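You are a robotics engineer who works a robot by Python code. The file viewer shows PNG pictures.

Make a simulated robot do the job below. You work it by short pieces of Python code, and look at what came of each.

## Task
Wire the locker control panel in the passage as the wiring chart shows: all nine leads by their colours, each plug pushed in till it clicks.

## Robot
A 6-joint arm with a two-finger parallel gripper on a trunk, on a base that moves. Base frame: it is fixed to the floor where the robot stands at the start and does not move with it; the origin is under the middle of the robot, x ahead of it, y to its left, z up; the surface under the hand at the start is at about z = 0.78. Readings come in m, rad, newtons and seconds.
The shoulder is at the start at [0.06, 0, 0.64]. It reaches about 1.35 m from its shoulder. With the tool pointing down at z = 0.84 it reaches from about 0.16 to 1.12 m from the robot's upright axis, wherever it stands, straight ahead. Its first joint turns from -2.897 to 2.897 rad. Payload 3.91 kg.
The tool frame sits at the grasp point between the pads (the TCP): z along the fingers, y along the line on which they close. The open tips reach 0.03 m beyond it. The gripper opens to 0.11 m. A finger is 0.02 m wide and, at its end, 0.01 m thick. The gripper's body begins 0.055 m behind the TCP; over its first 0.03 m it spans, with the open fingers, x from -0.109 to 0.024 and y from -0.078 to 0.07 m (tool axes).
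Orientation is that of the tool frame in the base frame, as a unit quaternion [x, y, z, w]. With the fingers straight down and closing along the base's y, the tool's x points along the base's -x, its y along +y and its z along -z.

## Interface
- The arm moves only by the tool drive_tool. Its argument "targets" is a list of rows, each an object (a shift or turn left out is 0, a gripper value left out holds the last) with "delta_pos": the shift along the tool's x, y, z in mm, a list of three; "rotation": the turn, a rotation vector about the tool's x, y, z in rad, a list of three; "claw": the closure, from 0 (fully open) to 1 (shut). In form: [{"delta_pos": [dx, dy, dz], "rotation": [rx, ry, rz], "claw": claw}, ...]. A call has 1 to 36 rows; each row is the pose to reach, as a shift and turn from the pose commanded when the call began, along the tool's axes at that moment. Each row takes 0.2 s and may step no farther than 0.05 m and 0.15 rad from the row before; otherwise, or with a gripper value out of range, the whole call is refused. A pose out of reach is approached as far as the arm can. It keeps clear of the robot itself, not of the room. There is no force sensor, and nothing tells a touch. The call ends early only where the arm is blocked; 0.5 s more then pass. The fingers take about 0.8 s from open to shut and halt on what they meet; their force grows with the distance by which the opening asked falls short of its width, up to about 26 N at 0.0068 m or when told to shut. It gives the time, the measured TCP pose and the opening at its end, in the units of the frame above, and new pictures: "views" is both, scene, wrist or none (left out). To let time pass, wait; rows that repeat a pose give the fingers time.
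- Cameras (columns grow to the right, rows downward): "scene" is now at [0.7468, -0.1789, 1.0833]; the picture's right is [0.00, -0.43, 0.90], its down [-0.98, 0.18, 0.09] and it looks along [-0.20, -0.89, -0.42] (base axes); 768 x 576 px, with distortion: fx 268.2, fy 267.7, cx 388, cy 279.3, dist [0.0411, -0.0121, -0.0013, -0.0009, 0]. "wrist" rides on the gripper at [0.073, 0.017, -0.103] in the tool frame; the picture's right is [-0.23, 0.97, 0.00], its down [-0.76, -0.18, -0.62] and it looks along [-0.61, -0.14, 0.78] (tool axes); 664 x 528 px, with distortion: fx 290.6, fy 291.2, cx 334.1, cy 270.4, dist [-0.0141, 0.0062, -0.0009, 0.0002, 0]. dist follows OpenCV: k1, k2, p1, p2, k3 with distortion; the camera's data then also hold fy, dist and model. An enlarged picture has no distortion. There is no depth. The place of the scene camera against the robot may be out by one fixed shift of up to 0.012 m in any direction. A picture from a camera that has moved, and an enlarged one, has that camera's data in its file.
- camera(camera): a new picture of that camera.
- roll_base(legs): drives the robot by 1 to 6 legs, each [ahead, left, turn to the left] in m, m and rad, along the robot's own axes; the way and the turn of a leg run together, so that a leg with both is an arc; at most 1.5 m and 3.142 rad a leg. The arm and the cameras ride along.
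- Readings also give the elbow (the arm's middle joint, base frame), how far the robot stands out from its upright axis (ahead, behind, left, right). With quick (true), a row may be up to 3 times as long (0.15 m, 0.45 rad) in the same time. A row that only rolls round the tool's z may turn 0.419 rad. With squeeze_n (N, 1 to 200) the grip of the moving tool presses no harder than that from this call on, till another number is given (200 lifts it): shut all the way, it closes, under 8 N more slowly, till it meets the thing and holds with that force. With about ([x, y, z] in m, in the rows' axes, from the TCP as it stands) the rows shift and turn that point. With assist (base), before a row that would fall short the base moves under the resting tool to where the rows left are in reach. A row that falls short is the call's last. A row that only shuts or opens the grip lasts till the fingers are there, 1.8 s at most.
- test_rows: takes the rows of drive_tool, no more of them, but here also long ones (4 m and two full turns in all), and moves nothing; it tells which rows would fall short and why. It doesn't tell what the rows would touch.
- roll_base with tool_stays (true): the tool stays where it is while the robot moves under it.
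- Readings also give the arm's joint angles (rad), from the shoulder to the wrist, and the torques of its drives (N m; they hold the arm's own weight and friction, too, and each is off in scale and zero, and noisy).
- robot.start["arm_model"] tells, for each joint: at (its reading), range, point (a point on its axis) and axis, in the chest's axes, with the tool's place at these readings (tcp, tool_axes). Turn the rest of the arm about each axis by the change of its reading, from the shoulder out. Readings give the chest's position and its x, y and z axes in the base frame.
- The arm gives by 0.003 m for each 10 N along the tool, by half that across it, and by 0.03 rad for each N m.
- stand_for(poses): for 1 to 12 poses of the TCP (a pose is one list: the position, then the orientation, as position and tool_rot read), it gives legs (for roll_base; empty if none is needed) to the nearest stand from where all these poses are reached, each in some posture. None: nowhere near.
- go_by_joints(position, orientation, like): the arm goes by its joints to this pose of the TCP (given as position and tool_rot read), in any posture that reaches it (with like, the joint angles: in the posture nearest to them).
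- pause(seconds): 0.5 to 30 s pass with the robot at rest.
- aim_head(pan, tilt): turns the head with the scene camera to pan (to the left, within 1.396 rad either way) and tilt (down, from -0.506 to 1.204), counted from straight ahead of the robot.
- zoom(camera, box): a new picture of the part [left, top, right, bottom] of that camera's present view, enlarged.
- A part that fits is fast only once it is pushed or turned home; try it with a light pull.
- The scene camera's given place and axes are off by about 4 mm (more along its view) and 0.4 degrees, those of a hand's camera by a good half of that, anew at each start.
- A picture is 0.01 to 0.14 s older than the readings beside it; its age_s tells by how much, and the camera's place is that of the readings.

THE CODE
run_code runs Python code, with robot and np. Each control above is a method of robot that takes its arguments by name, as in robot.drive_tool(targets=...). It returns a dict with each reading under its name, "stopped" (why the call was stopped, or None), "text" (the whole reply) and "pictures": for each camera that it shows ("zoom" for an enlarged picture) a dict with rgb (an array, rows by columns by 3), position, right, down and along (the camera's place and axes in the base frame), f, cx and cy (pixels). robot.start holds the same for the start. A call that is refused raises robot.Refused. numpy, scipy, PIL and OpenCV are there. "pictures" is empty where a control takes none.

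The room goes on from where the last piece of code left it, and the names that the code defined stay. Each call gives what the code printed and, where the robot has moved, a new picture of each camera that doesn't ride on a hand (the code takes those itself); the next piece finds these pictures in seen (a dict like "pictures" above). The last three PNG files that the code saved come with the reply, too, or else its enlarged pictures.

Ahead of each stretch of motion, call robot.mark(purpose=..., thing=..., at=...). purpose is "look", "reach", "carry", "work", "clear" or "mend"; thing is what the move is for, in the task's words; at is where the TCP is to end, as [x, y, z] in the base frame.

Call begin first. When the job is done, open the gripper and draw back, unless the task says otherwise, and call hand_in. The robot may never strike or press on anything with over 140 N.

Request:
begin()

```text
The code runs in /workdir/runs/start0.
t: 0.0
position: [0.6583, -0.0826, 0.999]
tool_rot: [0.001, 1.0, -0.001, -0.001]
width: 0.11
joint angles: [0.138, 0.01, 0.0, 1.693, 0.0, 1.436, -0.138]
joint torques: [-0.13, -25.14, 0.71, -20.2, 0.05, -0.2, -0.12]
elbow: [0.1119, -0.0061, 1.2316]
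robot x, y, heading: [0.0018, 0.0024, 0.002]
stands out: [0.778, 0.305, 0.305, 0.305]
chest position: [0.0616, 0.0003, 0.6383]
chest axes: [[1.0, 0.0, -0.0031], [0.0, 1.0, 0.0003], [0.0031, -0.0003, 1.0]]
head pan, tilt: [-1.129, 0.206]
at 0 s; pictures: scene
```

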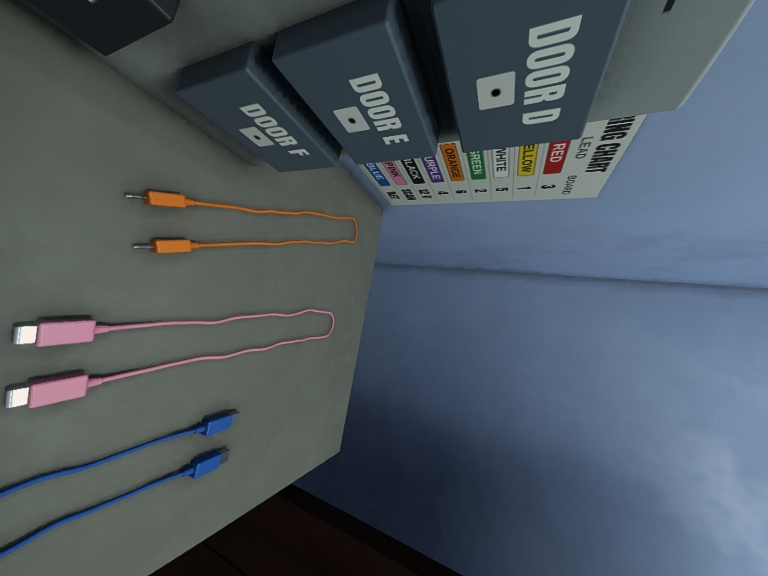

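```python
import json
print({k:(v if k!='pictures' else list(v.keys())) for k,v in robot.start.items()})
for k,v in robot.start['pictures'].items():
    print(k,{a:b for a,b in v.items() if a!='rgb'})
r=robot.camera(camera='wrist')
print(r['text'])
from PIL import Image
Image.fromarray(r['pictures']['wrist']['rgb']).save('w.png')
print({a:b for a,b in r['pictures']['wrist'].items() if a!='rgb'})
print([m for m in dir(robot) if not m.startswith('_')])
```

```text
{'stopped': None, 'text': 't: 0.0\nposition: [0.6583, -0.0826, 0.999]\ntool_rot: [0.001, 1.0, -0.001, -0.001]\nwidth: 0.11\njoint angles: [0.138, 0.01, 0.0, 1.693, 0.0, 1.436, -0.138]\njoint torques: [-0.13, -25.14, 0.71, -20.2, 0.05, -0.2, -0.12]\nelbow: [0.1119, -0.0061, 1.2316]\nrobot x, y, heading: [0.0018, 0.0024, 0.002]\nstands out: [0.778, 0.305, 0.305, 0.305]\nchest position: [0.0616, 0.0003, 0.6383]\nchest axes: [[1.0, 0.0, -0.0031], [0.0, 1.0, 0.0003], [0.0031, -0.0003, 1.0]]\nhead pan, tilt: [-1.129, 0.206]', 't': 0.0, 'position': [0.6583, -0.0826, 0.999], 'tool_rot': [0.001, 1.0, -0.001, -0.001], 'width': 0.11, 'joint angles': [0.138, 0.01, 0.0, 1.693, 0.0, 1.436, -0.138], 'joint torques': [-0.13, -25.14, 0.71, -20.2, 0.05, -0.2, -0.12], 'elbow': [0.1119, -0.0061, 1.2316], 'robot x, y, heading': [0.0018, 0.0024, 0.002], 'stands out': [0.778, 0.305, 0.305, 0.305], 'chest position': [0.0616, 0.0003, 0.6383], 'chest axes': [[1.0, 0.0, -0.0031], [0.0, 1.0, 0.0003], [0.0031, -0.0003, 1.0]], 'head pan, tilt': [-1.129, 0.206], 'pictures': ['scene', 'wrist'], 'arm_model': {'at': [0.13806, 0.00977, 0.0, 1.69279, 0.00017, 1.4371, -0.13823], 'range': [[-2.86234, 2.86234], [-1.46608, 2.05949], [0.0, 0.0], [0.03491, 2.56563], [-2.86234, 2.86234], [-2.00713, 2.00713], [-3.00197, 3.00197]], 'point': [[-0.0015, 0.0001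, -0.1493], [-0.002, 0.0002, 0.0007], [-0.0008, 0.0, 0.1785], [0.0477, -0.0068, 0.5932], [0.2256, -0.0315, 0.6166], [0.5911, -0.0823, 0.5689], [0.5915, -0.0823, 0.4989]], 'axis': [[0.0031, -0.0003, -1.0], [0.1376, 0.9905, 0.0001], [0.0, 0.0, 0.0], [0.1376, 0.9905, 0.0001], [0.9823, -0.1365, -0.1282], [0.1376, 0.9905, 0.0003], [0.0052, -0.0004, -1.0]], 'slides': [False, False, False, False, False, False, False], 'tcp': [0.5922, -0.0824, 0.3639], 'tool_axes': [[-1.0, -0.0001, -0.0052], [-0.0001, 1.0, -0.0004], [0.0052, -0.0004, -1.0]]}}
scene {'position': array([ 0.7468, -0.1789,  1.0833]), 'right': array([ 9.000e-04, -4.272e-01,  9.041e-01]), 'down': array([-0.9788,  0.1848,  0.0883]), 'along': array([-0.2048, -0.885 , -0.418 ]), 'f': 268.2, 'cx': 388.0, 'cy': 279.3, 'fy': 267.7, 'dist': array([ 0.0411, -0.0121, -0.0013, -0.0009,  0.    ]), 'model': 'radial', 'age_s': 0.035}
wrist {'position': array([ 0.586 , -0.0664,  1.1027]), 'right': array([ 2.279e-01,  9.737e-01, -2.000e-04]), 'down': array([ 0.7616, -0.1782,  0.623 ]), 'along': array([ 0.6067, -0.1422, -0.7822]), 'f': 290.6, 'cx': 334.1, 'cy': 270.4, 'fy': 291.2, 'dist': array([-0.0141,  0.0062, -0.0009,  0.0002,  0.    ]), 'model': 'radial', 'age_s': 0.028}
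taken
{'position': array([ 0.586 , -0.0664,  1.1027]), 'right': array([ 2.279e-01,  9.737e-01, -2.000e-04]), 'down': array([ 0.7616, -0.1782,  0.623 ]), 'along': array([ 0.6067, -0.1422, -0.7822]), 'f': 290.6, 'cx': 334.1, 'cy': 270.4, 'fy': 291.2, 'dist': array([-0.0141,  0.0062, -0.0009,  0.0002,  0.    ]), 'model': 'radial', 'age_s': 0.028}
['Refused', 'start']
at 0 s; pictures: w.png
```

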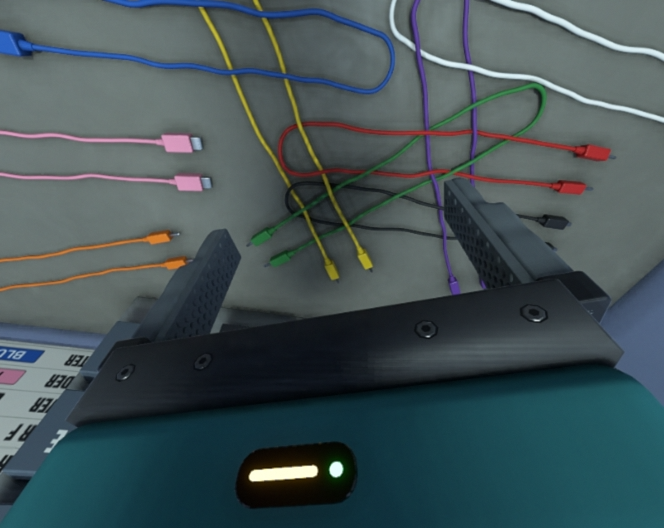

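```python
robot.mark(purpose='look', thing='locker control panel and wiring chart', at=[0.6583,-0.0826,0.999])
r=robot.aim_head(pan=0.0,tilt=0.3)
print(r['text'])
print({a:b for a,b in r['pictures']['scene'].items() if a!='rgb'})
```

```text
t: 1.8
position: [0.6584, -0.0829, 0.9988]
tool_rot: [0.001, 1.0, -0.001, -0.001]
width: 0.11
joint angles: [0.138, 0.01, 0.0, 1.693, 0.0, 1.438, -0.14]
joint torques: [0.18, -26.02, -0.44, -20.76, 0.08, -0.02, -0.26]
elbow: [0.1119, -0.0061, 1.2316]
robot x, y, heading: [0.0018, 0.0024, 0.002]
stands out: [0.776, 0.305, 0.305, 0.305]
chest position: [0.0616, 0.0003, 0.6383]
chest axes: [[1.0, 0.0, -0.0031], [0.0, 1.0, 0.0003], [0.0031, -0.0003, 1.0]]
head pan, tilt: [0.0, 0.302]
{'position': array([ 0.7367, -0.0832,  1.0224]), 'right': array([ 1.0e-04, -1.0e+00, -1.2e-03]), 'down': array([-9.544e-01, -5.000e-04,  2.986e-01]), 'along': array([-0.2986,  0.0012, -0.9544]), 'f': 268.2, 'cx': 388.0, 'cy': 279.3, 'fy': 267.7, 'dist': array([ 0.0411, -0.0121, -0.0013, -0.0009,  0.    ]), 'model': 'radial', 'age_s': 0.047}
at 2 s; pictures: scene
```

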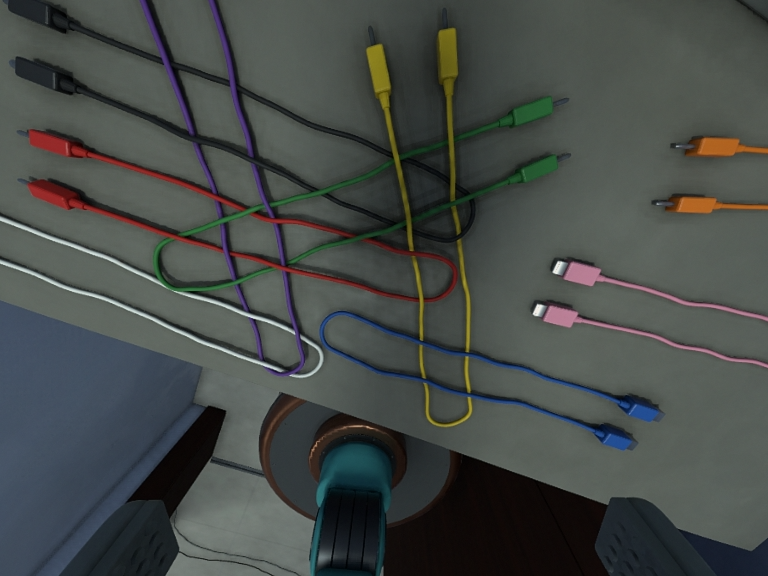

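```python
import pickle, cv2
pics={}
pics['s0']=robot.start['pictures']['scene']; pics['w0']=robot.start['pictures']['wrist']
pics['s1']=seen['scene']
r=robot.aim_head(pan=0.0,tilt=-0.5)
pics['s2']=r['pictures']['scene']
print({a:b for a,b in r['pictures']['scene'].items() if a!='rgb'})
```

```text
{'position': array([ 0.8147, -0.0832,  1.0495]), 'right': array([ 1.0e-04, -1.0e+00, -1.4e-03]), 'down': array([-8.796e-01,  6.000e-04, -4.757e-01]), 'along': array([ 0.4757,  0.0013, -0.8796]), 'f': 268.2, 'cx': 388.0, 'cy': 279.3, 'fy': 267.7, 'dist': array([ 0.0411, -0.0121, -0.0013, -0.0009,  0.    ]), 'model': 'radial', 'age_s': 0.039}
at 3 s; pictures: scene
```

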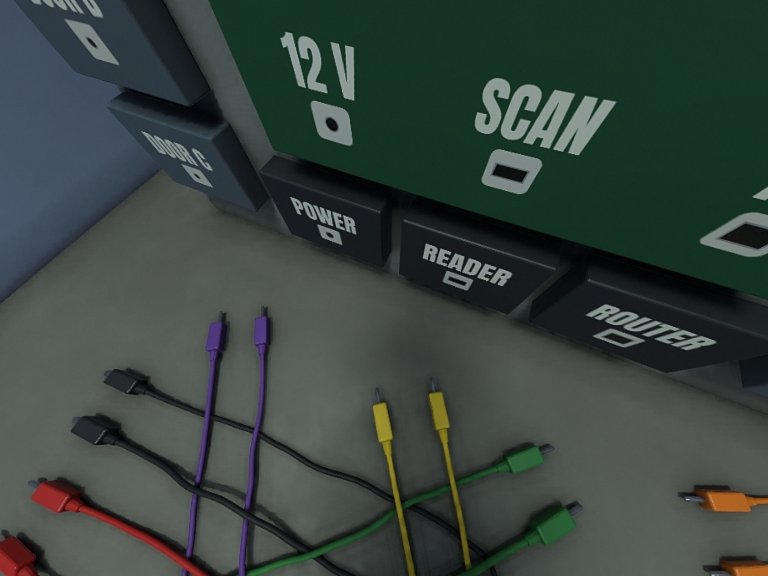

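```python
import time
from scipy.spatial.transform import Rotation as Rot
def K_of(p):
    return np.array([[p['f'],0,p['cx']],[0,p.get('fy',p['f']),p['cy']],[0,0,1.]])
def D_of(p):
    return np.array(p.get('dist',np.zeros(5)),float)
def R_of(p):
    R=np.array([p['right'],p['down'],p['along']],float).T
    u,s,vt=np.linalg.svd(R); return u@vt
def proj(p,P):
    P=np.asarray(P,float); sh=P.shape[:-1]
    Q=(P.reshape(-1,3)-p['position'])@R_of(p)
    z=Q[:,2].copy(); bad=z<1e-4; z[bad]=1e-4
    x=Q[:,0]/z; y=Q[:,1]/z
    k1,k2,p1,p2,k3=D_of(p); r2=x*x+y*y
    bad|=r2>4.5
    g=1+k1*r2+k2*r2**2+k3*r2**3
    xd=x*g+2*p1*x*y+p2*(r2+2*x*x); yd=y*g+p1*(r2+2*y*y)+2*p2*x*y
    uv=np.stack([p['f']*xd+p['cx'],p.get('fy',p['f'])*yd+p['cy']],-1)
    uv[bad]=-1e4
    return uv.reshape(sh+(2,))
def ray(p,uv):
    uv=np.asarray(uv,float); sh=uv.shape[:-1]
    n=cv2.undistortPointsIter(uv.reshape(-1,1,2),K_of(p),D_of(p),None,None,(3,50,1e-9)).reshape(-1,2)
    d=np.c_[n,np.ones(len(n))]@R_of(p).T
    d/=np.linalg.norm(d,axis=1,keepdims=True)
    return d.reshape(sh+(3,))
def onplane(p,uv,P0,n):
    d=ray(p,uv); n=np.asarray(n,float)
    t=((np.asarray(P0)-p['position'])@n)/(d@n)
    return p['position']+d*np.asarray(t)[...,None]
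def onz(p,uv,z): return onplane(p,uv,[0,0,z],[0,0,1])
def tri(obs):
    A=np.zeros((3,3));b=np.zeros(3)
    for p,uv in obs:
        d=ray(p,uv);M=np.eye(3)-np.outer(d,d);A+=M;b+=M@p['position']
    X=np.linalg.solve(A,b)
    return X,[np.round(proj(p,X)-uv,1) for p,uv in obs]
def rectify(p,O,ex,ey,w,h,res):
    u,v=np.meshgrid(np.arange(w),np.arange(h))
    P=np.asarray(O)+u[...,None]*res*np.asarray(ex)+v[...,None]*res*np.asarray(ey)
    uv=proj(p,P).astype(np.float32)
    return cv2.remap(p['rgb'],uv[...,0],uv[...,1],cv2.INTER_CUBIC)
def save(im,n): Image.fromarray(im).save(n)
np.set_printoptions(precision=4,suppress=True,linewidth=150)
print('yellow tip',tri([(pics['s1'],(370,27)),(pics['s2'],(378,388)),(pics['w0'],(337,286))]))
print('green tip',tri([(pics['s1'],(568,100)),(pics['s2'],(553,446)),(pics['w0'],(264,265))]))
print('orange tip',tri([(pics['s1'],(671,146)),(pics['s2'],(680,497)),(pics['s0'],(125,195))]))
for i,k in enumerate(['s1','s2','w0']):
    save(rectify(pics[k],[1.1,0.5,0.785],[0,-1,0],[-1,0,0],1200,800,0.001),f'top{i}.png')
```

```text
yellow tip (array([ 0.8282, -0.0887,  0.8335]), [array([28.2, -7. ]), array([18. , 15.9]), array([24.1,  1.2])])
green tip (array([ 0.8016, -0.217 ,  0.7864]), [array([-0.8,  2.3]), array([-1.9, -1. ]), array([-0.7,  1. ])])
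orange tip (array([ 0.7692, -0.2991,  0.7911]), [array([0.6, 1.9]), array([-1.2,  0.6]), array([-0.2, -2.2])])
at 3 s; pictures: top0.png, top1.png, top2.png
```

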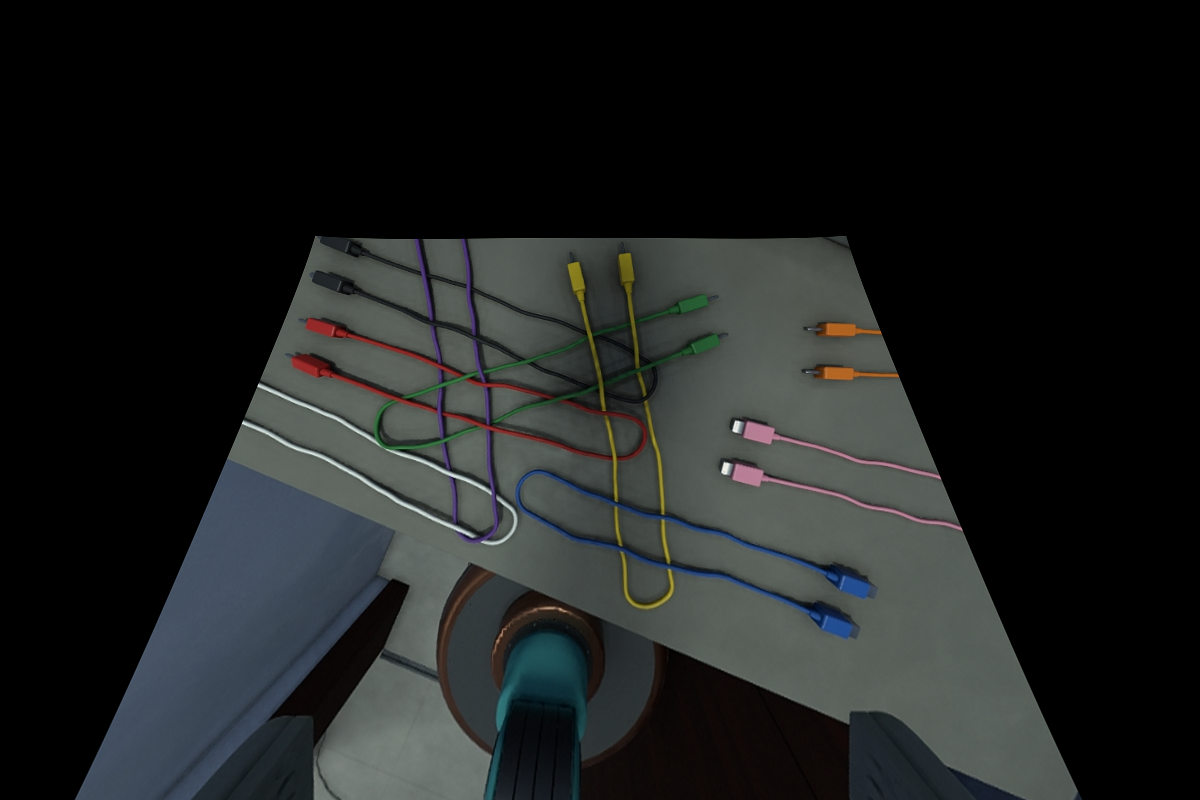

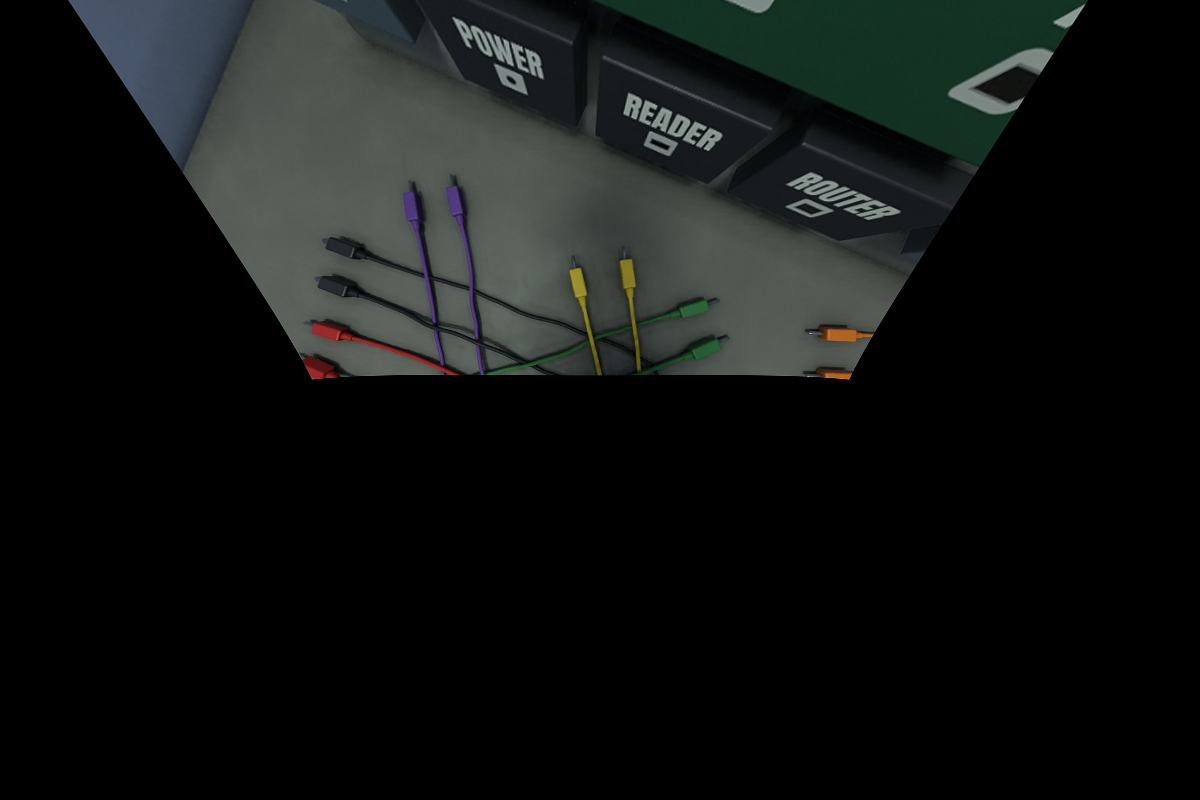

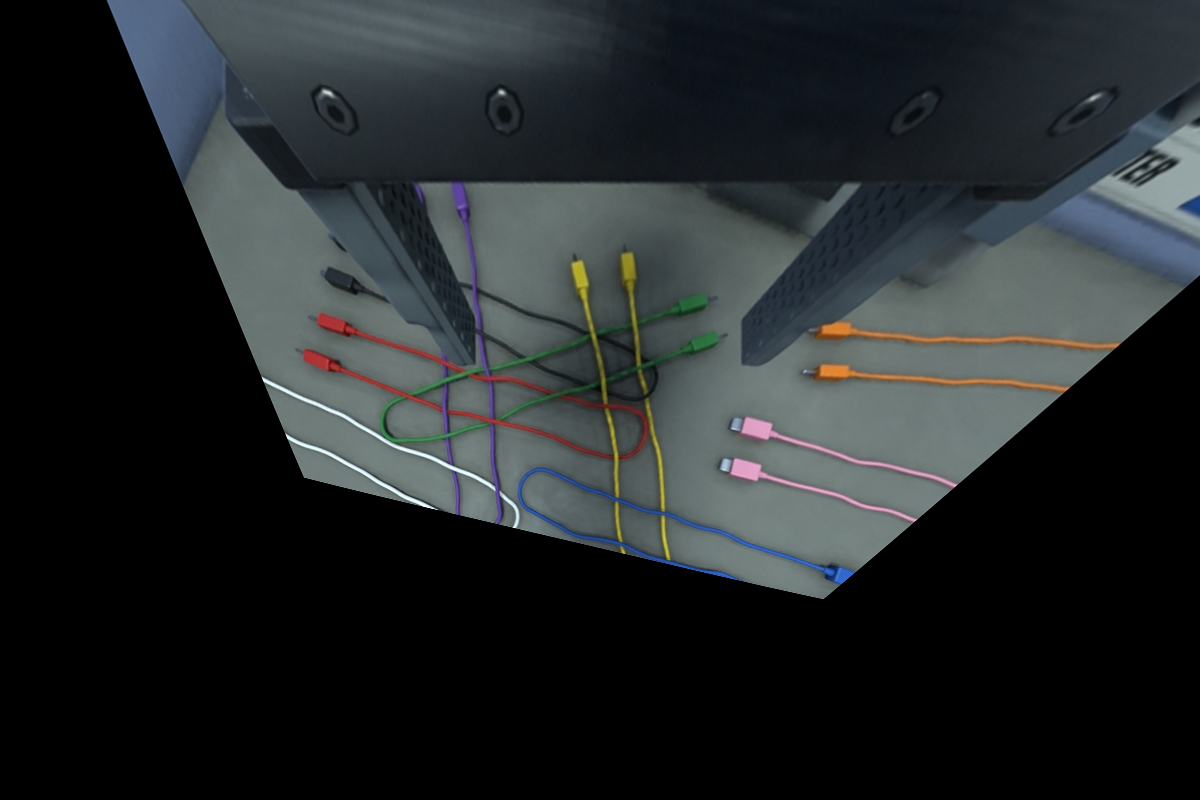

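```python
r=robot.aim_head(pan=1.0,tilt=0.1)
pics['s3']=r['pictures']['scene']
print({a:b for a,b in r['pictures']['scene'].items() if a!='rgb'})
```

```text
{'position': array([0.7582, 0.0053, 1.0717]), 'right': array([-0.0015, -0.5393, -0.8421]), 'down': array([-0.995 , -0.0831,  0.055 ]), 'along': array([-0.0996,  0.838 , -0.5365]), 'f': 268.2, 'cx': 388.0, 'cy': 279.3, 'fy': 267.7, 'dist': array([ 0.0411, -0.0121, -0.0013, -0.0009,  0.    ]), 'model': 'radial', 'age_s': 0.037}
at 5 s; pictures: scene
```

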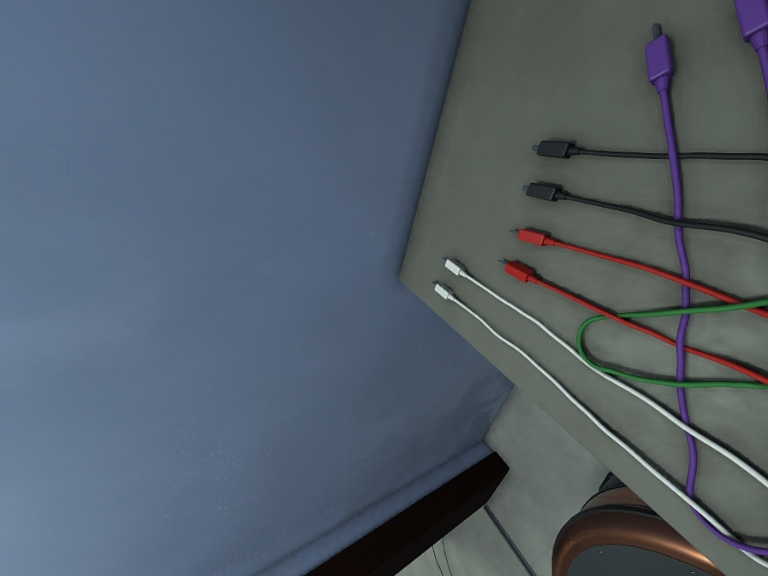

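```python
for k,pts in [('s3',[(399,278),(470,0),(720,540),(514,385)]),('s1',[(0,303),(768,566),(280,393)]),('s0',[(341,451),(150,575),(385,208)]),('s2',[(163,169),(0,303),(215,205),(768,412)])]:
    print(k); print(onz(pics[k],pts,0.78))
print('floor',onz(pics['s3'],[(486,441),(300,572),(509,468),(405,574)],0.0))
print('floor',onz(pics['s1'],[(225,409),(190,475),(200,400),(50,565)],0.0))
```

```text
s3
[[0.7098 0.4221 0.78  ]
 [1.0713 0.2691 0.78  ]
 [0.5544 0.0259 0.78  ]
 [0.6008 0.1839 0.78  ]]
s1
[[ 0.6366  0.2819  0.78  ]
 [ 0.234  -0.6213  0.78  ]
 [ 0.532   0.0334  0.78  ]]
s0
[[ 0.264  -0.5855  0.78  ]
 [ 0.4005 -0.2675  0.78  ]
 [ 0.7837 -0.8033  0.78  ]]
s2
[[ 1.1386  0.2364  0.78  ]
 [ 0.9314  0.3258  0.78  ]
 [ 1.0718  0.1448  0.78  ]
 [ 0.8267 -0.417   0.78  ]]
floor [[-0.1618  0.794   0.    ]
 [-5.1259  4.6891  0.    ]
 [-0.212   0.6712  0.    ]
 [-1.5988  1.4506  0.    ]]
floor [[-0.2118  0.6683  0.    ]
 [-0.613   0.9069  0.    ]
 [-0.1599  0.7708  0.    ]
 [-1.331   1.8766  0.    ]]
at 5 s; pictures: none, as the robot has not moved
```

```python
r=robot.camera(camera='wrist'); pics['w1']=r['pictures']['wrist']
a=pics['w0']['rgb'].astype(float); b=pics['w1']['rgb'].astype(float)
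d=np.clip(128+4*cv2.GaussianBlur(b-a,(0,0),2),0,255).astype(np.uint8)
save(np.hstack([pics['w1']['rgb'],d]),'a.png')
print(robot.test_rows(targets=[{'delta_pos':[0,0,0],'rotation':[0,-0.8,0]}]))
```

```text
{'stopped': None, 'text': 'every row is in reach', 'every row is in reach': '', 'pictures': {}}
at 5 s; pictures: scene, a.png
```

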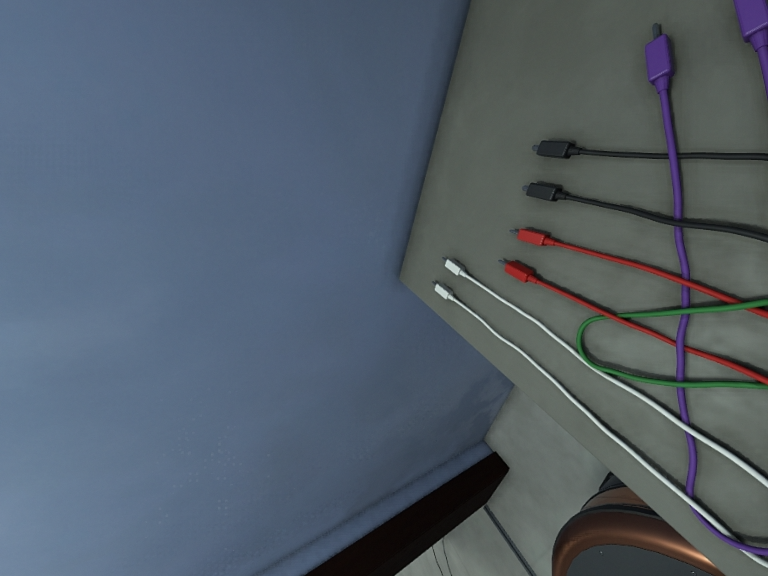

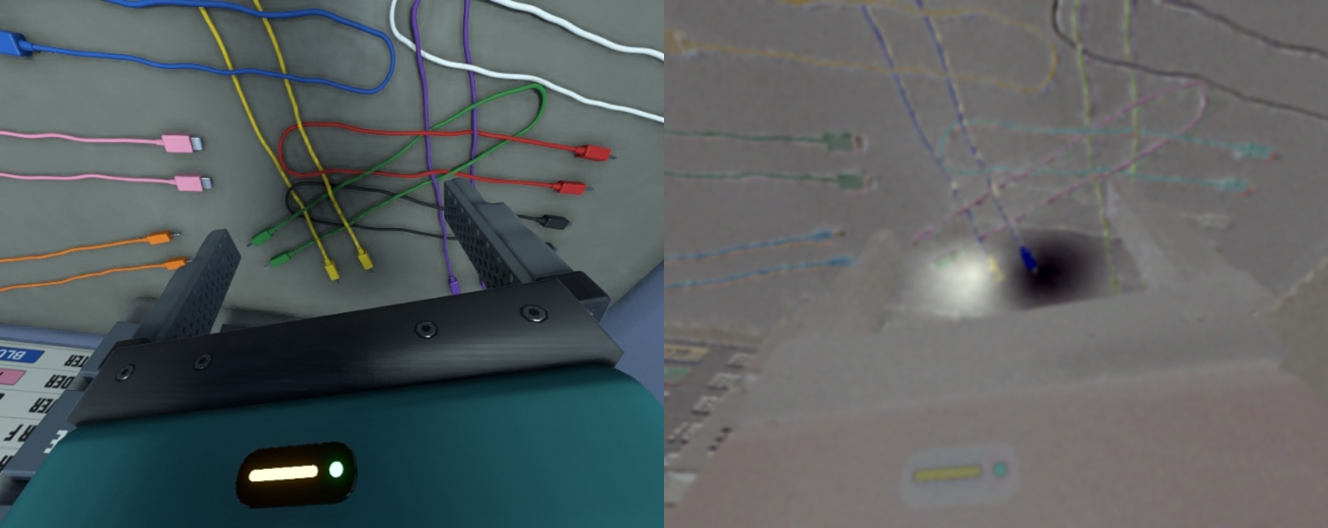

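```python
from scipy.spatial.transform import Slerp
A0=np.radians(-23.5)
Wv=np.array([np.cos(A0),np.sin(A0),0]); Uv=np.array([-np.sin(A0),np.cos(A0),0]); Zv=np.array([0,0,1.])
def P_(w,u,z): return w*Wv+u*Uv+z*Zv
def wuz(P): 
    P=np.asarray(P); return np.stack([P@Wv,P@Uv,P[...,2]],-1)
def Rt(yaw,th):
    "yaw (deg, relative to panel normal, + to the left), th (deg from straight down)"
    a=A0+np.radians(yaw); t=np.radians(th)
    d=np.array([np.cos(a),np.sin(a),0]); y=np.array([-np.sin(a),np.cos(a),0])
    z=np.sin(t)*d-np.cos(t)*Zv
    return np.array([np.cross(y,z),y,z]).T
S={'P':np.array(robot.start['position']),'R':Rot.from_quat(robot.start['tool_rot']).as_matrix(),'claw':0.0,'last':None}
def mkrows(poses,P0=None,R0=None):
    P0=S['P'] if P0 is None else P0; R0=S['R'] if R0 is None else R0
    rows=[]
    for P,R,c in poses:
        row={'delta_pos':[float(x) for x in R0.T@(P-P0)*1000],'rotation':[float(x) for x in Rot.from_matrix(R0.T@R).as_rotvec()]}
        if c is not None: row['claw']=float(np.clip(c,0,1))
        rows.append(row)
    return rows
def path(wps,vs=0.035,vr=0.11,blend=0.04,ease=True):
    "dense, corner-rounded path through (P,R,claw) waypoints -> list of row poses"
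    Ps=[S['P']]+[np.asarray(w[0],float) for w in wps]; Rs=[S['R']]+[w[1] for w in wps]
    cs=[S['claw']]
    for w in wps: cs.append(cs[-1] if len(w)<3 or w[2] is None else w[2])
    T=[0]
    for i in range(1,len(Ps)):
        T.append(T[-1]+max(np.linalg.norm(Ps[i]-Ps[i-1])/vs,Rot.from_matrix(Rs[i-1].T@Rs[i]).magnitude()/vr,1e-3))
    T=np.array(T); N=max(int(T[-1]*40),20); t=np.linspace(0,T[-1],N)
    Pd=np.stack([np.interp(t,T,[p[k] for p in Ps]) for k in range(3)],-1)
    q=Slerp(T,Rot.from_matrix(np.array(Rs)))(np.clip(t,0,T[-1])).as_quat()
    for i in range(1,N):
        if q[i]@q[i-1]<0: q[i]*=-1
    cd=np.interp(t,T,cs)
    X=np.c_[Pd,q]; h=int(blend/vs/(T[-1]/N)); Y=X.copy()
    if len(wps)>1 and h>0:
        for i in range(N):
            k=min(h,i,N-1-i); Y[i]=X[i-k:i+k+1].mean(0)
    # timing with ease in/out
    if ease and T[-1]>1.5:
        n=int(np.ceil(T[-1]+1.3)); v=np.ones(n); v[0]=0.5; v[-1]=0.4
        if n>3: v[-2]=0.8
        s=np.cumsum(v)/v.sum()*T[-1]
    else:
        n=int(np.ceil(T[-1])); s=np.arange(1,n+1)/n*T[-1]
    out=[]
    for si in s:
        y=np.array([np.interp(si,t,Y[:,k]) for k in range(7)])
        out.append((y[:3],Rot.from_quat(y[3:]).as_matrix(),float(np.interp(si,t,cd))))
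    out[-1]=(Ps[-1],Rs[-1],cs[-1])
    return out
LOG=[]
def meas(r): return np.array(r['position']),Rot.from_quat(r['tool_rot']).as_matrix()
def drive(poses,verbose=True,**kw):
    r=None
    while poses:
        ch,poses=poses[:36],poses[36:]
        r=robot.drive_tool(targets=mkrows(ch),**kw)
        S['P'],S['R']=ch[-1][0].copy(),ch[-1][1].copy()
        cc=[c[2] for c in ch if c[2] is not None]
        if cc: S['claw']=cc[-1]
        S['last']=r; LOG.append({k:v for k,v in r.items() if k!='pictures'})
        Pm,Rm=meas(r)
        if verbose or r['stopped']:
            print('t',r['t'],'wuz',wuz(Pm),'err mm',np.round(wuz(Pm-S['P'])*1000,1),'rot err',np.round(wuz(Rot.from_matrix(Rm@S['R'].T).as_rotvec()),4),'width',r['width'],'q',r['joint angles'])
        if r['stopped']:
            print('STOPPED',r['stopped'],'\n',r['text']); S['P'],S['R']=Pm,Rm; break
    return r
def test(poses):
    out=[]
    idx=np.unique(np.linspace(0,len(poses)-1,min(36,len(poses))).round().astype(int))
    return robot.test_rows(targets=mkrows([poses[i] for i in idx]))['text']
goal=P_(0.47,0.10,1.0)
pp=path([(goal,Rt(0,55))]); print(len(pp),test(pp))
robot.mark(purpose='look',thing='locker control panel and wiring chart',at=goal.tolist())
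r=drive(pp)
r=robot.aim_head(pan=0.0,tilt=-0.33); print(r['text'])
pics['s4']=r['pictures']['scene']; pics['w4']=robot.camera(camera='wrist')['pictures']['wrist']
print({a:b for a,b in pics['s4'].items() if a!='rgb'})
save(pics['w4']['rgb'],'w.png')
```

```text
11 every row is in reach
t 8.3 wuz [0.4703 0.0986 1.0004] err mm [ 0.3 -1.4  0.4] rot err [-0.0016  0.0003  0.0074] width 0.11 q [0.119, -0.588, 0.0, 2.318, -0.482, 0.522, 0.59]
t: 9.9
position: [0.4706, -0.0971, 1.0005]
tool_rot: [0.177, 0.869, -0.093, 0.452]
width: 0.11
joint angles: [0.119, -0.588, 0.0, 2.318, -0.482, 0.522, 0.592]
joint torques: [-0.59, 7.53, -0.46, -21.49, -0.23, -1.08, -0.07]
elbow: [-0.2261, 0.0331, 1.1589]
robot x, y, heading: [0.0018, 0.0024, 0.002]
stands out: [0.523, 0.312, 0.305, 0.305]
chest position: [0.0614, -0.0009, 0.6392]
chest axes: [[1.0, 0.0, -0.0003], [0.0, 1.0, 0.0], [0.0003, 0.0, 1.0]]
head pan, tilt: [0.0, -0.332]
{'position': array([ 0.5145, -0.1157,  1.1398]), 'right': array([-0.394 , -0.9191,  0.0019]), 'down': array([-0.2544,  0.107 , -0.9611]), 'along': array([ 0.8832, -0.3792, -0.276 ]), 'f': 268.2, 'cx': 388.0, 'cy': 279.3, 'fy': 267.7, 'dist': array([ 0.0411, -0.0121, -0.0013, -0.0009,  0.    ]), 'model': 'radial', 'age_s': 0.035}
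at 10 s; pictures: scene, w.png
```

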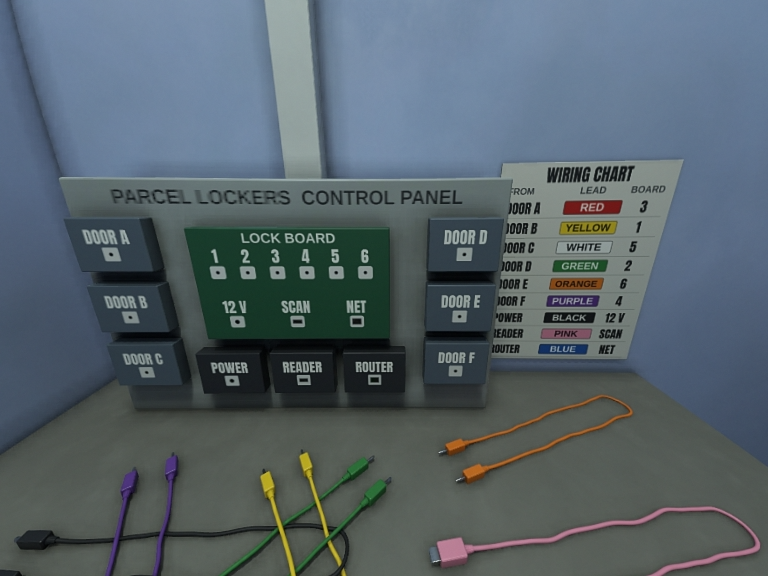

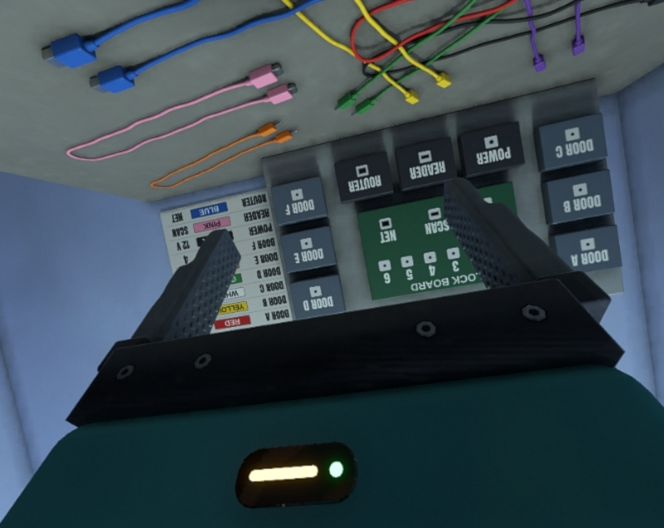

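```python
def zoom(cam,box):
    r=robot.zoom(camera=cam,box=[float(b) for b in box]); return r['pictures']['zoom']
z=zoom('scene',[480,150,700,370]); pics['z_chart']=z; save(z['rgb'],'a.png'); print(z['rgb'].shape,{a:b for a,b in z.items() if a!='rgb'})
z=zoom('scene',[180,220,410,400]); pics['z_board']=z; save(z['rgb'],'b.png'); print(z['rgb'].shape,{a:b for a,b in z.items() if a!='rgb'})
z=zoom('scene',[262,295,390,391]); save(z['rgb'],'c.png'); print(z['rgb'].shape,{a:b for a,b in z.items() if a!='rgb'})
```

```text
(576, 768, 3) {'position': array([ 0.5145, -0.1157,  1.1398]), 'right': array([-0.394 , -0.9191,  0.0019]), 'down': array([-0.2544,  0.107 , -0.9611]), 'along': array([ 0.8832, -0.3792, -0.276 ]), 'f': 708.6, 'cx': -136.3, 'cy': 337.3, 'age_s': 0.035}
(576, 768, 3) {'position': array([ 0.5145, -0.1157,  1.1398]), 'right': array([-0.394 , -0.9191,  0.0019]), 'down': array([-0.2544,  0.107 , -0.9611]), 'along': array([ 0.8832, -0.3792, -0.276 ]), 'f': 861.1, 'cx': 675.3, 'cy': 189.9, 'age_s': 0.035}
(576, 768, 3) {'position': array([ 0.5145, -0.1157,  1.1398]), 'right': array([-0.394 , -0.9191,  0.0019]), 'down': array([-0.2544,  0.107 , -0.9611]), 'along': array([ 0.8832, -0.3792, -0.276 ]), 'f': 1614.2, 'cx': 753.4, 'cy': -94.4, 'age_s': 0.035}
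at 10 s; pictures: a.png, b.png, c.png
```

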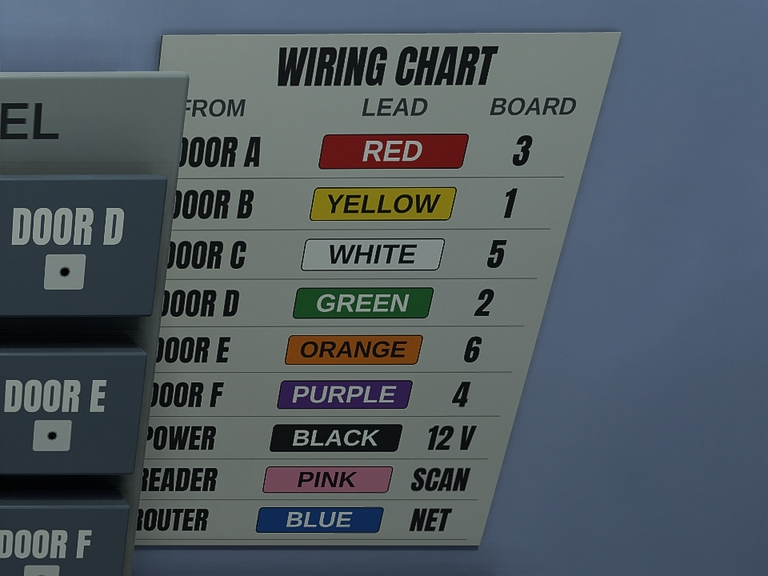

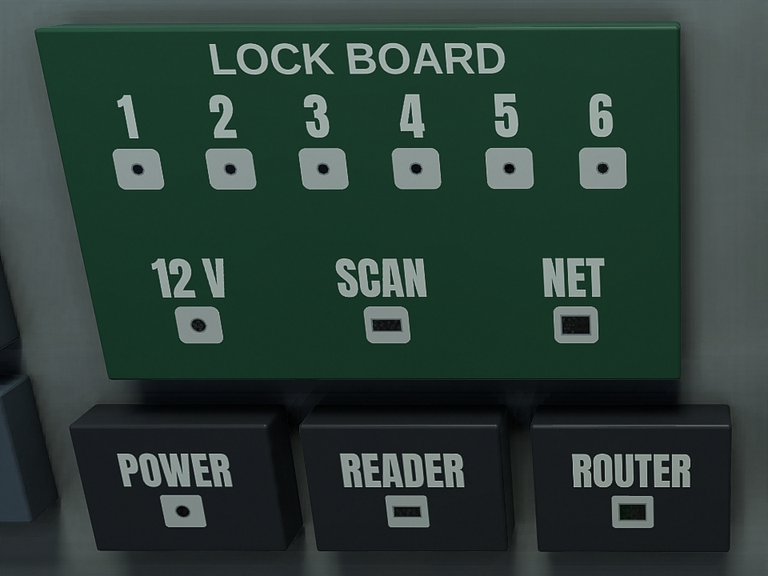

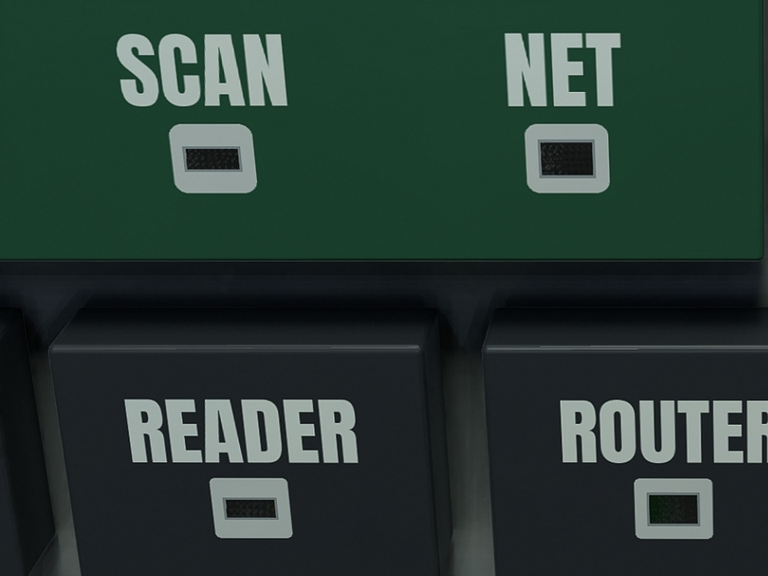

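```python
man={
's4':{'A':(111,254),'B':(130,317),'C':(147,372),'D':(464,254),'E':(459,316),'F':(455,371),'1':(218,273),'2':(247.5,273),'3':(277.5,273),'4':(307,273),'5':(336,273),'6':(365.5,273),'12V':(237,322),'SCAN':(297.5,322),'NET':(357,321.5),'POWER':(232,381),'READER':(303.5,380.5),'ROUTER':(374.5,380)},
'w4':{'A':(585,243),'B':(579,189),'C':(573,134),'D':(315,287),'E':(307,238),'F':(300,189),'3':(452,255),'4':(429,258),'5':(407,261),'6':(385,265),'SCAN':(434,214),'NET':(387,223),'POWER':(490,142),'READER':(425,156),'ROUTER':(363,170)},
's2':{'B':(91,43),'C':(197,176),'12V':(332,124),'SCAN':(511,173),'POWER':(330,235),'READER':(457,281),'ROUTER':(619,339)},
's0':{'D':(496,93),'E':(352,121),'F':(258,138)}}
SOCK={}
for n in man['s4']:
    obs=[(pics[k],np.array(man[k][n],float)) for k in man if n in man[k]]
    if len(obs)>1:
        X,e=tri(obs); SOCK[n]=X; print(n,wuz(X),e)
```

```text
A [0.8969 0.4826 1.0632] [array([4.1, 2. ]), array([2.8, 1.5])]
B [0.8925 0.4811 0.9709] [array([0.8, 0.9]), array([2.2, 2.1]), array([7.7, 5.3])]
C [0.8954 0.484  0.8754] [array([-0.8,  0.5]), array([0.9, 0.9]), array([3.3, 1.1])]
D [ 0.9035 -0.0094  1.0618] [array([-0.3,  4. ]), array([-0.7,  4. ]), array([-3. , -6.5])]
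E [ 0.9026 -0.0081  0.9635] [array([-1. ,  4.2]), array([-1.7,  3.7]), array([-1.7, -6.2])]
F [ 0.8991 -0.0053  0.8686] [array([-2.3,  3.4]), array([-3. ,  3.6]), array([-2.9, -5. ])]
3 [0.8937 0.258  1.04  ] [array([1.4, 0.5]), array([1.1, 0.3])]
4 [0.9018 0.2185 1.0382] [array([1.2, 0.4]), array([1. , 0.2])]
5 [0.91   0.1784 1.0366] [array([0.7, 0.2]), array([0.5, 0.1])]
6 [0.9122 0.1352 1.0365] [array([-0.1, -0. ]), array([-0.1,  0. ])]
12V [0.898  0.3319 0.9617] [array([-0.3, -0. ]), array([0.6, 0.2])]
SCAN [0.8985 0.2385 0.9609] [array([1.1, 0.3]), array([0.4, 0.5]), array([-2.7,  0.5])]
NET [0.9076 0.1513 0.9583] [array([-1. , -0.1]), array([-0.8,  0. ])]
POWER [0.897  0.3538 0.8567] [array([0.2, 0.4]), array([1.5, 0.2]), array([2.4, 0.3])]
READER [0.8978 0.2389 0.8556] [array([0.1, 0.8]), array([-0.1,  0.6]), array([-0.6, -0.7])]
ROUTER [0.8956 0.1232 0.8579] [array([-0.4,  1. ]), array([-1.2,  1.7]), array([-4.5, -0.9])]
at 10 s; pictures: none, as the robot has not moved
```

```python
NOM={'A':(0.483,1.062),'B':(0.483,0.967),'C':(0.483,0.872),'D':(-0.007,1.062),'E':(-0.007,0.967),'F':(-0.007,0.872),
 '12V':(0.330,0.961),'SCAN':(0.238,0.961),'NET':(0.146,0.961),'POWER':(0.353,0.857),'READER':(0.238,0.857),'ROUTER':(0.123,0.857)}
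for i in range(6): NOM[str(i+1)]=(0.238+0.042*(2.5-i),1.039)
SOCK={n:P_(0.898,*NOM[n]) for n in NOM}
def zoom_at(cam,uv,fac=6):
    Wd,Hd=(768,576) if cam=='scene' else (664,528)
    w,h=Wd/fac,Hd/fac
    x0=np.clip(uv[0]-w/2,0,Wd-w); y0=np.clip(uv[1]-h/2,0,Hd-h)
    return zoom(cam,[x0,y0,x0+w,y0+h])
def rect_panel(p,X,half=0.03,res=0.0002,halfv=None):
    halfv=half if halfv is None else halfv
    n=int(round(2*half/res))+1; m=int(round(2*halfv/res))+1
    O=X+Uv*half+Zv*halfv
    return rectify(p,O,-Uv,-Zv,n,m,res),O
from scipy import ndimage as ndi
def find_plate(p,X,half=0.03,res=0.0002,dbg=None):
    im,O=rect_panel(p,X,half,res)
    g=cv2.GaussianBlur(im.astype(np.float32).min(2),(0,0),1.5)
    c=g.shape[0]//2; k=int(0.02/res)
    sub=g[c-k:c+k,c-k:c+k]; hi=np.percentile(sub,92); lo=np.percentile(sub,25)
    m=ndi.binary_fill_holes(g>(hi+lo)/2); lab,nl=ndi.label(m); best=None
    for i in range(1,nl+1):
        yy,xx=np.nonzero(lab==i); A=len(yy)*res*res
        if A<2.5e-4 or A>7e-4: continue
        if yy.min()==0 or xx.min()==0 or yy.max()==g.shape[0]-1 or xx.max()==g.shape[1]-1: continue
        fill=len(yy)/((np.ptp(yy)+1)*(np.ptp(xx)+1))
        d=np.hypot(yy.mean()-c,xx.mean()-c)
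        if fill>0.8 and (best is None or d<best[0]): best=(d,xx.mean(),yy.mean(),np.ptp(xx)*res,np.ptp(yy)*res,A)
    if dbg is not None:
        im=im.copy()
        if best: cv2.drawMarker(im,(int(round(best[1])),int(round(best[2]))),(255,0,0),0,30,1)
        dbg.append(cv2.resize(im,(150,150),interpolation=cv2.INTER_AREA))
    if best is None: return None
    Xp=O-Uv*best[1]*res-Zv*best[2]*res
    return proj(p,Xp),best[3:]
def tile(ims,nc):
    h=max(i.shape[0] for i in ims); w=max(i.shape[1] for i in ims); nr=(len(ims)+nc-1)//nc
    o=np.zeros((nr*h,nc*w,3),np.uint8)
    for i,im in enumerate(ims): o[(i//nc)*h:(i//nc)*h+im.shape[0],(i%nc)*w:(i%nc)*w+im.shape[1]]=im
    return o
ZP={}
for k,cam in [('s4','scene'),('w4','wrist')]:
    for n in man[k]: ZP[k,n]=zoom_at(cam,man[k][n])
OBS=[]; dbg=[]
def strip(p): return {a:b for a,b in p.items() if a!='rgb'}
for k in man:
    for n in man[k]:
        p=ZP.get((k,n),pics[k])
        X=onplane(pics[k],man[k][n],P_(0.898,0,0),Wv)
        f=find_plate(p,X,dbg=dbg)
        if f is None: print(k,n,'none'); continue
        OBS.append(dict(view=k,cam='scene' if k[0]=='s' else 'wrist',pt=n,p=strip(p),uv=f[0],zoom=(k,n) in ZP))
        print(k,n,wuz(onplane(p,f[0],P_(0.898,0,0),Wv)),np.round(np.array(f[1][:2])*1000,1))
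save(tile(dbg,9),'a.png')
```

```text
s4 A [0.898  0.4883 1.0652] [21.4 19.4]
s4 B [0.898  0.4868 0.9694] [21.4 19.2]
s4 C [0.898  0.4855 0.874 ] [21.4 19. ]
s4 D [ 0.898  -0.0081  1.0682] [21.4 19.4]
s4 E [ 0.898  -0.0085  0.9719] [21.4 19.2]
s4 F [ 0.898  -0.009   0.8761] [21.4 19.2]
s4 1 [0.898  0.3466 1.0397] [21.2 19.2]
s4 2 [0.898  0.3042 1.04  ] [21.4 19.2]
s4 3 [0.898  0.2616 1.0402] [21.4 19.4]
s4 4 [0.898  0.2192 1.0404] [21.4 19.4]
s4 5 [0.898  0.1767 1.0407] [21.4 19.4]
s4 6 [0.898 0.134 1.041] [21.4 19.2]
s4 12V [0.898  0.3305 0.9622] [21.4 19.2]
s4 SCAN [0.898  0.2397 0.9626] [21.4 19.2]
s4 NET [0.898  0.1487 0.963 ] [21.4 19.2]
s4 POWER [0.898  0.3546 0.8575] [21.4 19.2]
s4 READER [0.898  0.2386 0.858 ] [21.2 19. ]
s4 ROUTER [0.898  0.1226 0.8583] [21.4 19.2]
w4 A [0.898  0.4829 1.0627] [21. 19.]
w4 B [0.898  0.4831 0.9679] [21. 19.]
w4 C [0.898  0.4833 0.8731] [21.  19.2]
w4 D [ 0.898  -0.006   1.0624] [21.2 19. ]
w4 E [ 0.898  -0.0059  0.9674] [21.2 19. ]
w4 F [ 0.898  -0.0059  0.8725] [21.2 19. ]
w4 3 [0.898  0.2597 1.0366] [21.  19.2]
w4 4 [0.898  0.2178 1.0366] [21. 19.]
w4 5 [0.898  0.1759 1.0366] [21.  19.2]
w4 6 [0.898  0.134  1.0365] [21. 19.]
w4 SCAN [0.898  0.2388 0.9597] [21.  19.2]
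w4 NET [0.898  0.149  0.9596] [21. 19.]
w4 POWER [0.898  0.3538 0.8559] [21.2 19. ]
w4 READER [0.898  0.2391 0.8557] [21.  19.2]
w4 ROUTER [0.898  0.1241 0.8556] [21.2 19. ]
s2 B [0.898  0.4945 0.9698] [22.4 19.8]
s2 C [0.898  0.4926 0.872 ] [22.4 20. ]
s2 12V [0.898  0.3323 0.9617] [22.  19.8]
s2 SCAN [0.898  0.2384 0.9618] [22.  19.8]
s2 POWER [0.898  0.3576 0.8549] [21.8 20. ]
s2 READER [0.898  0.2386 0.8553] [21.8 19.8]
s2 ROUTER [0.898  0.1198 0.8555] [22.  19.6]
s0 D [ 0.898  -0.0079  1.0637] [21.6 19.6]
s0 E [ 0.898  -0.0081  0.9656] [22. 20.]
s0 F [ 0.898  -0.0083  0.8673] [21.6 20.2]
at 10 s; pictures: a.png
```

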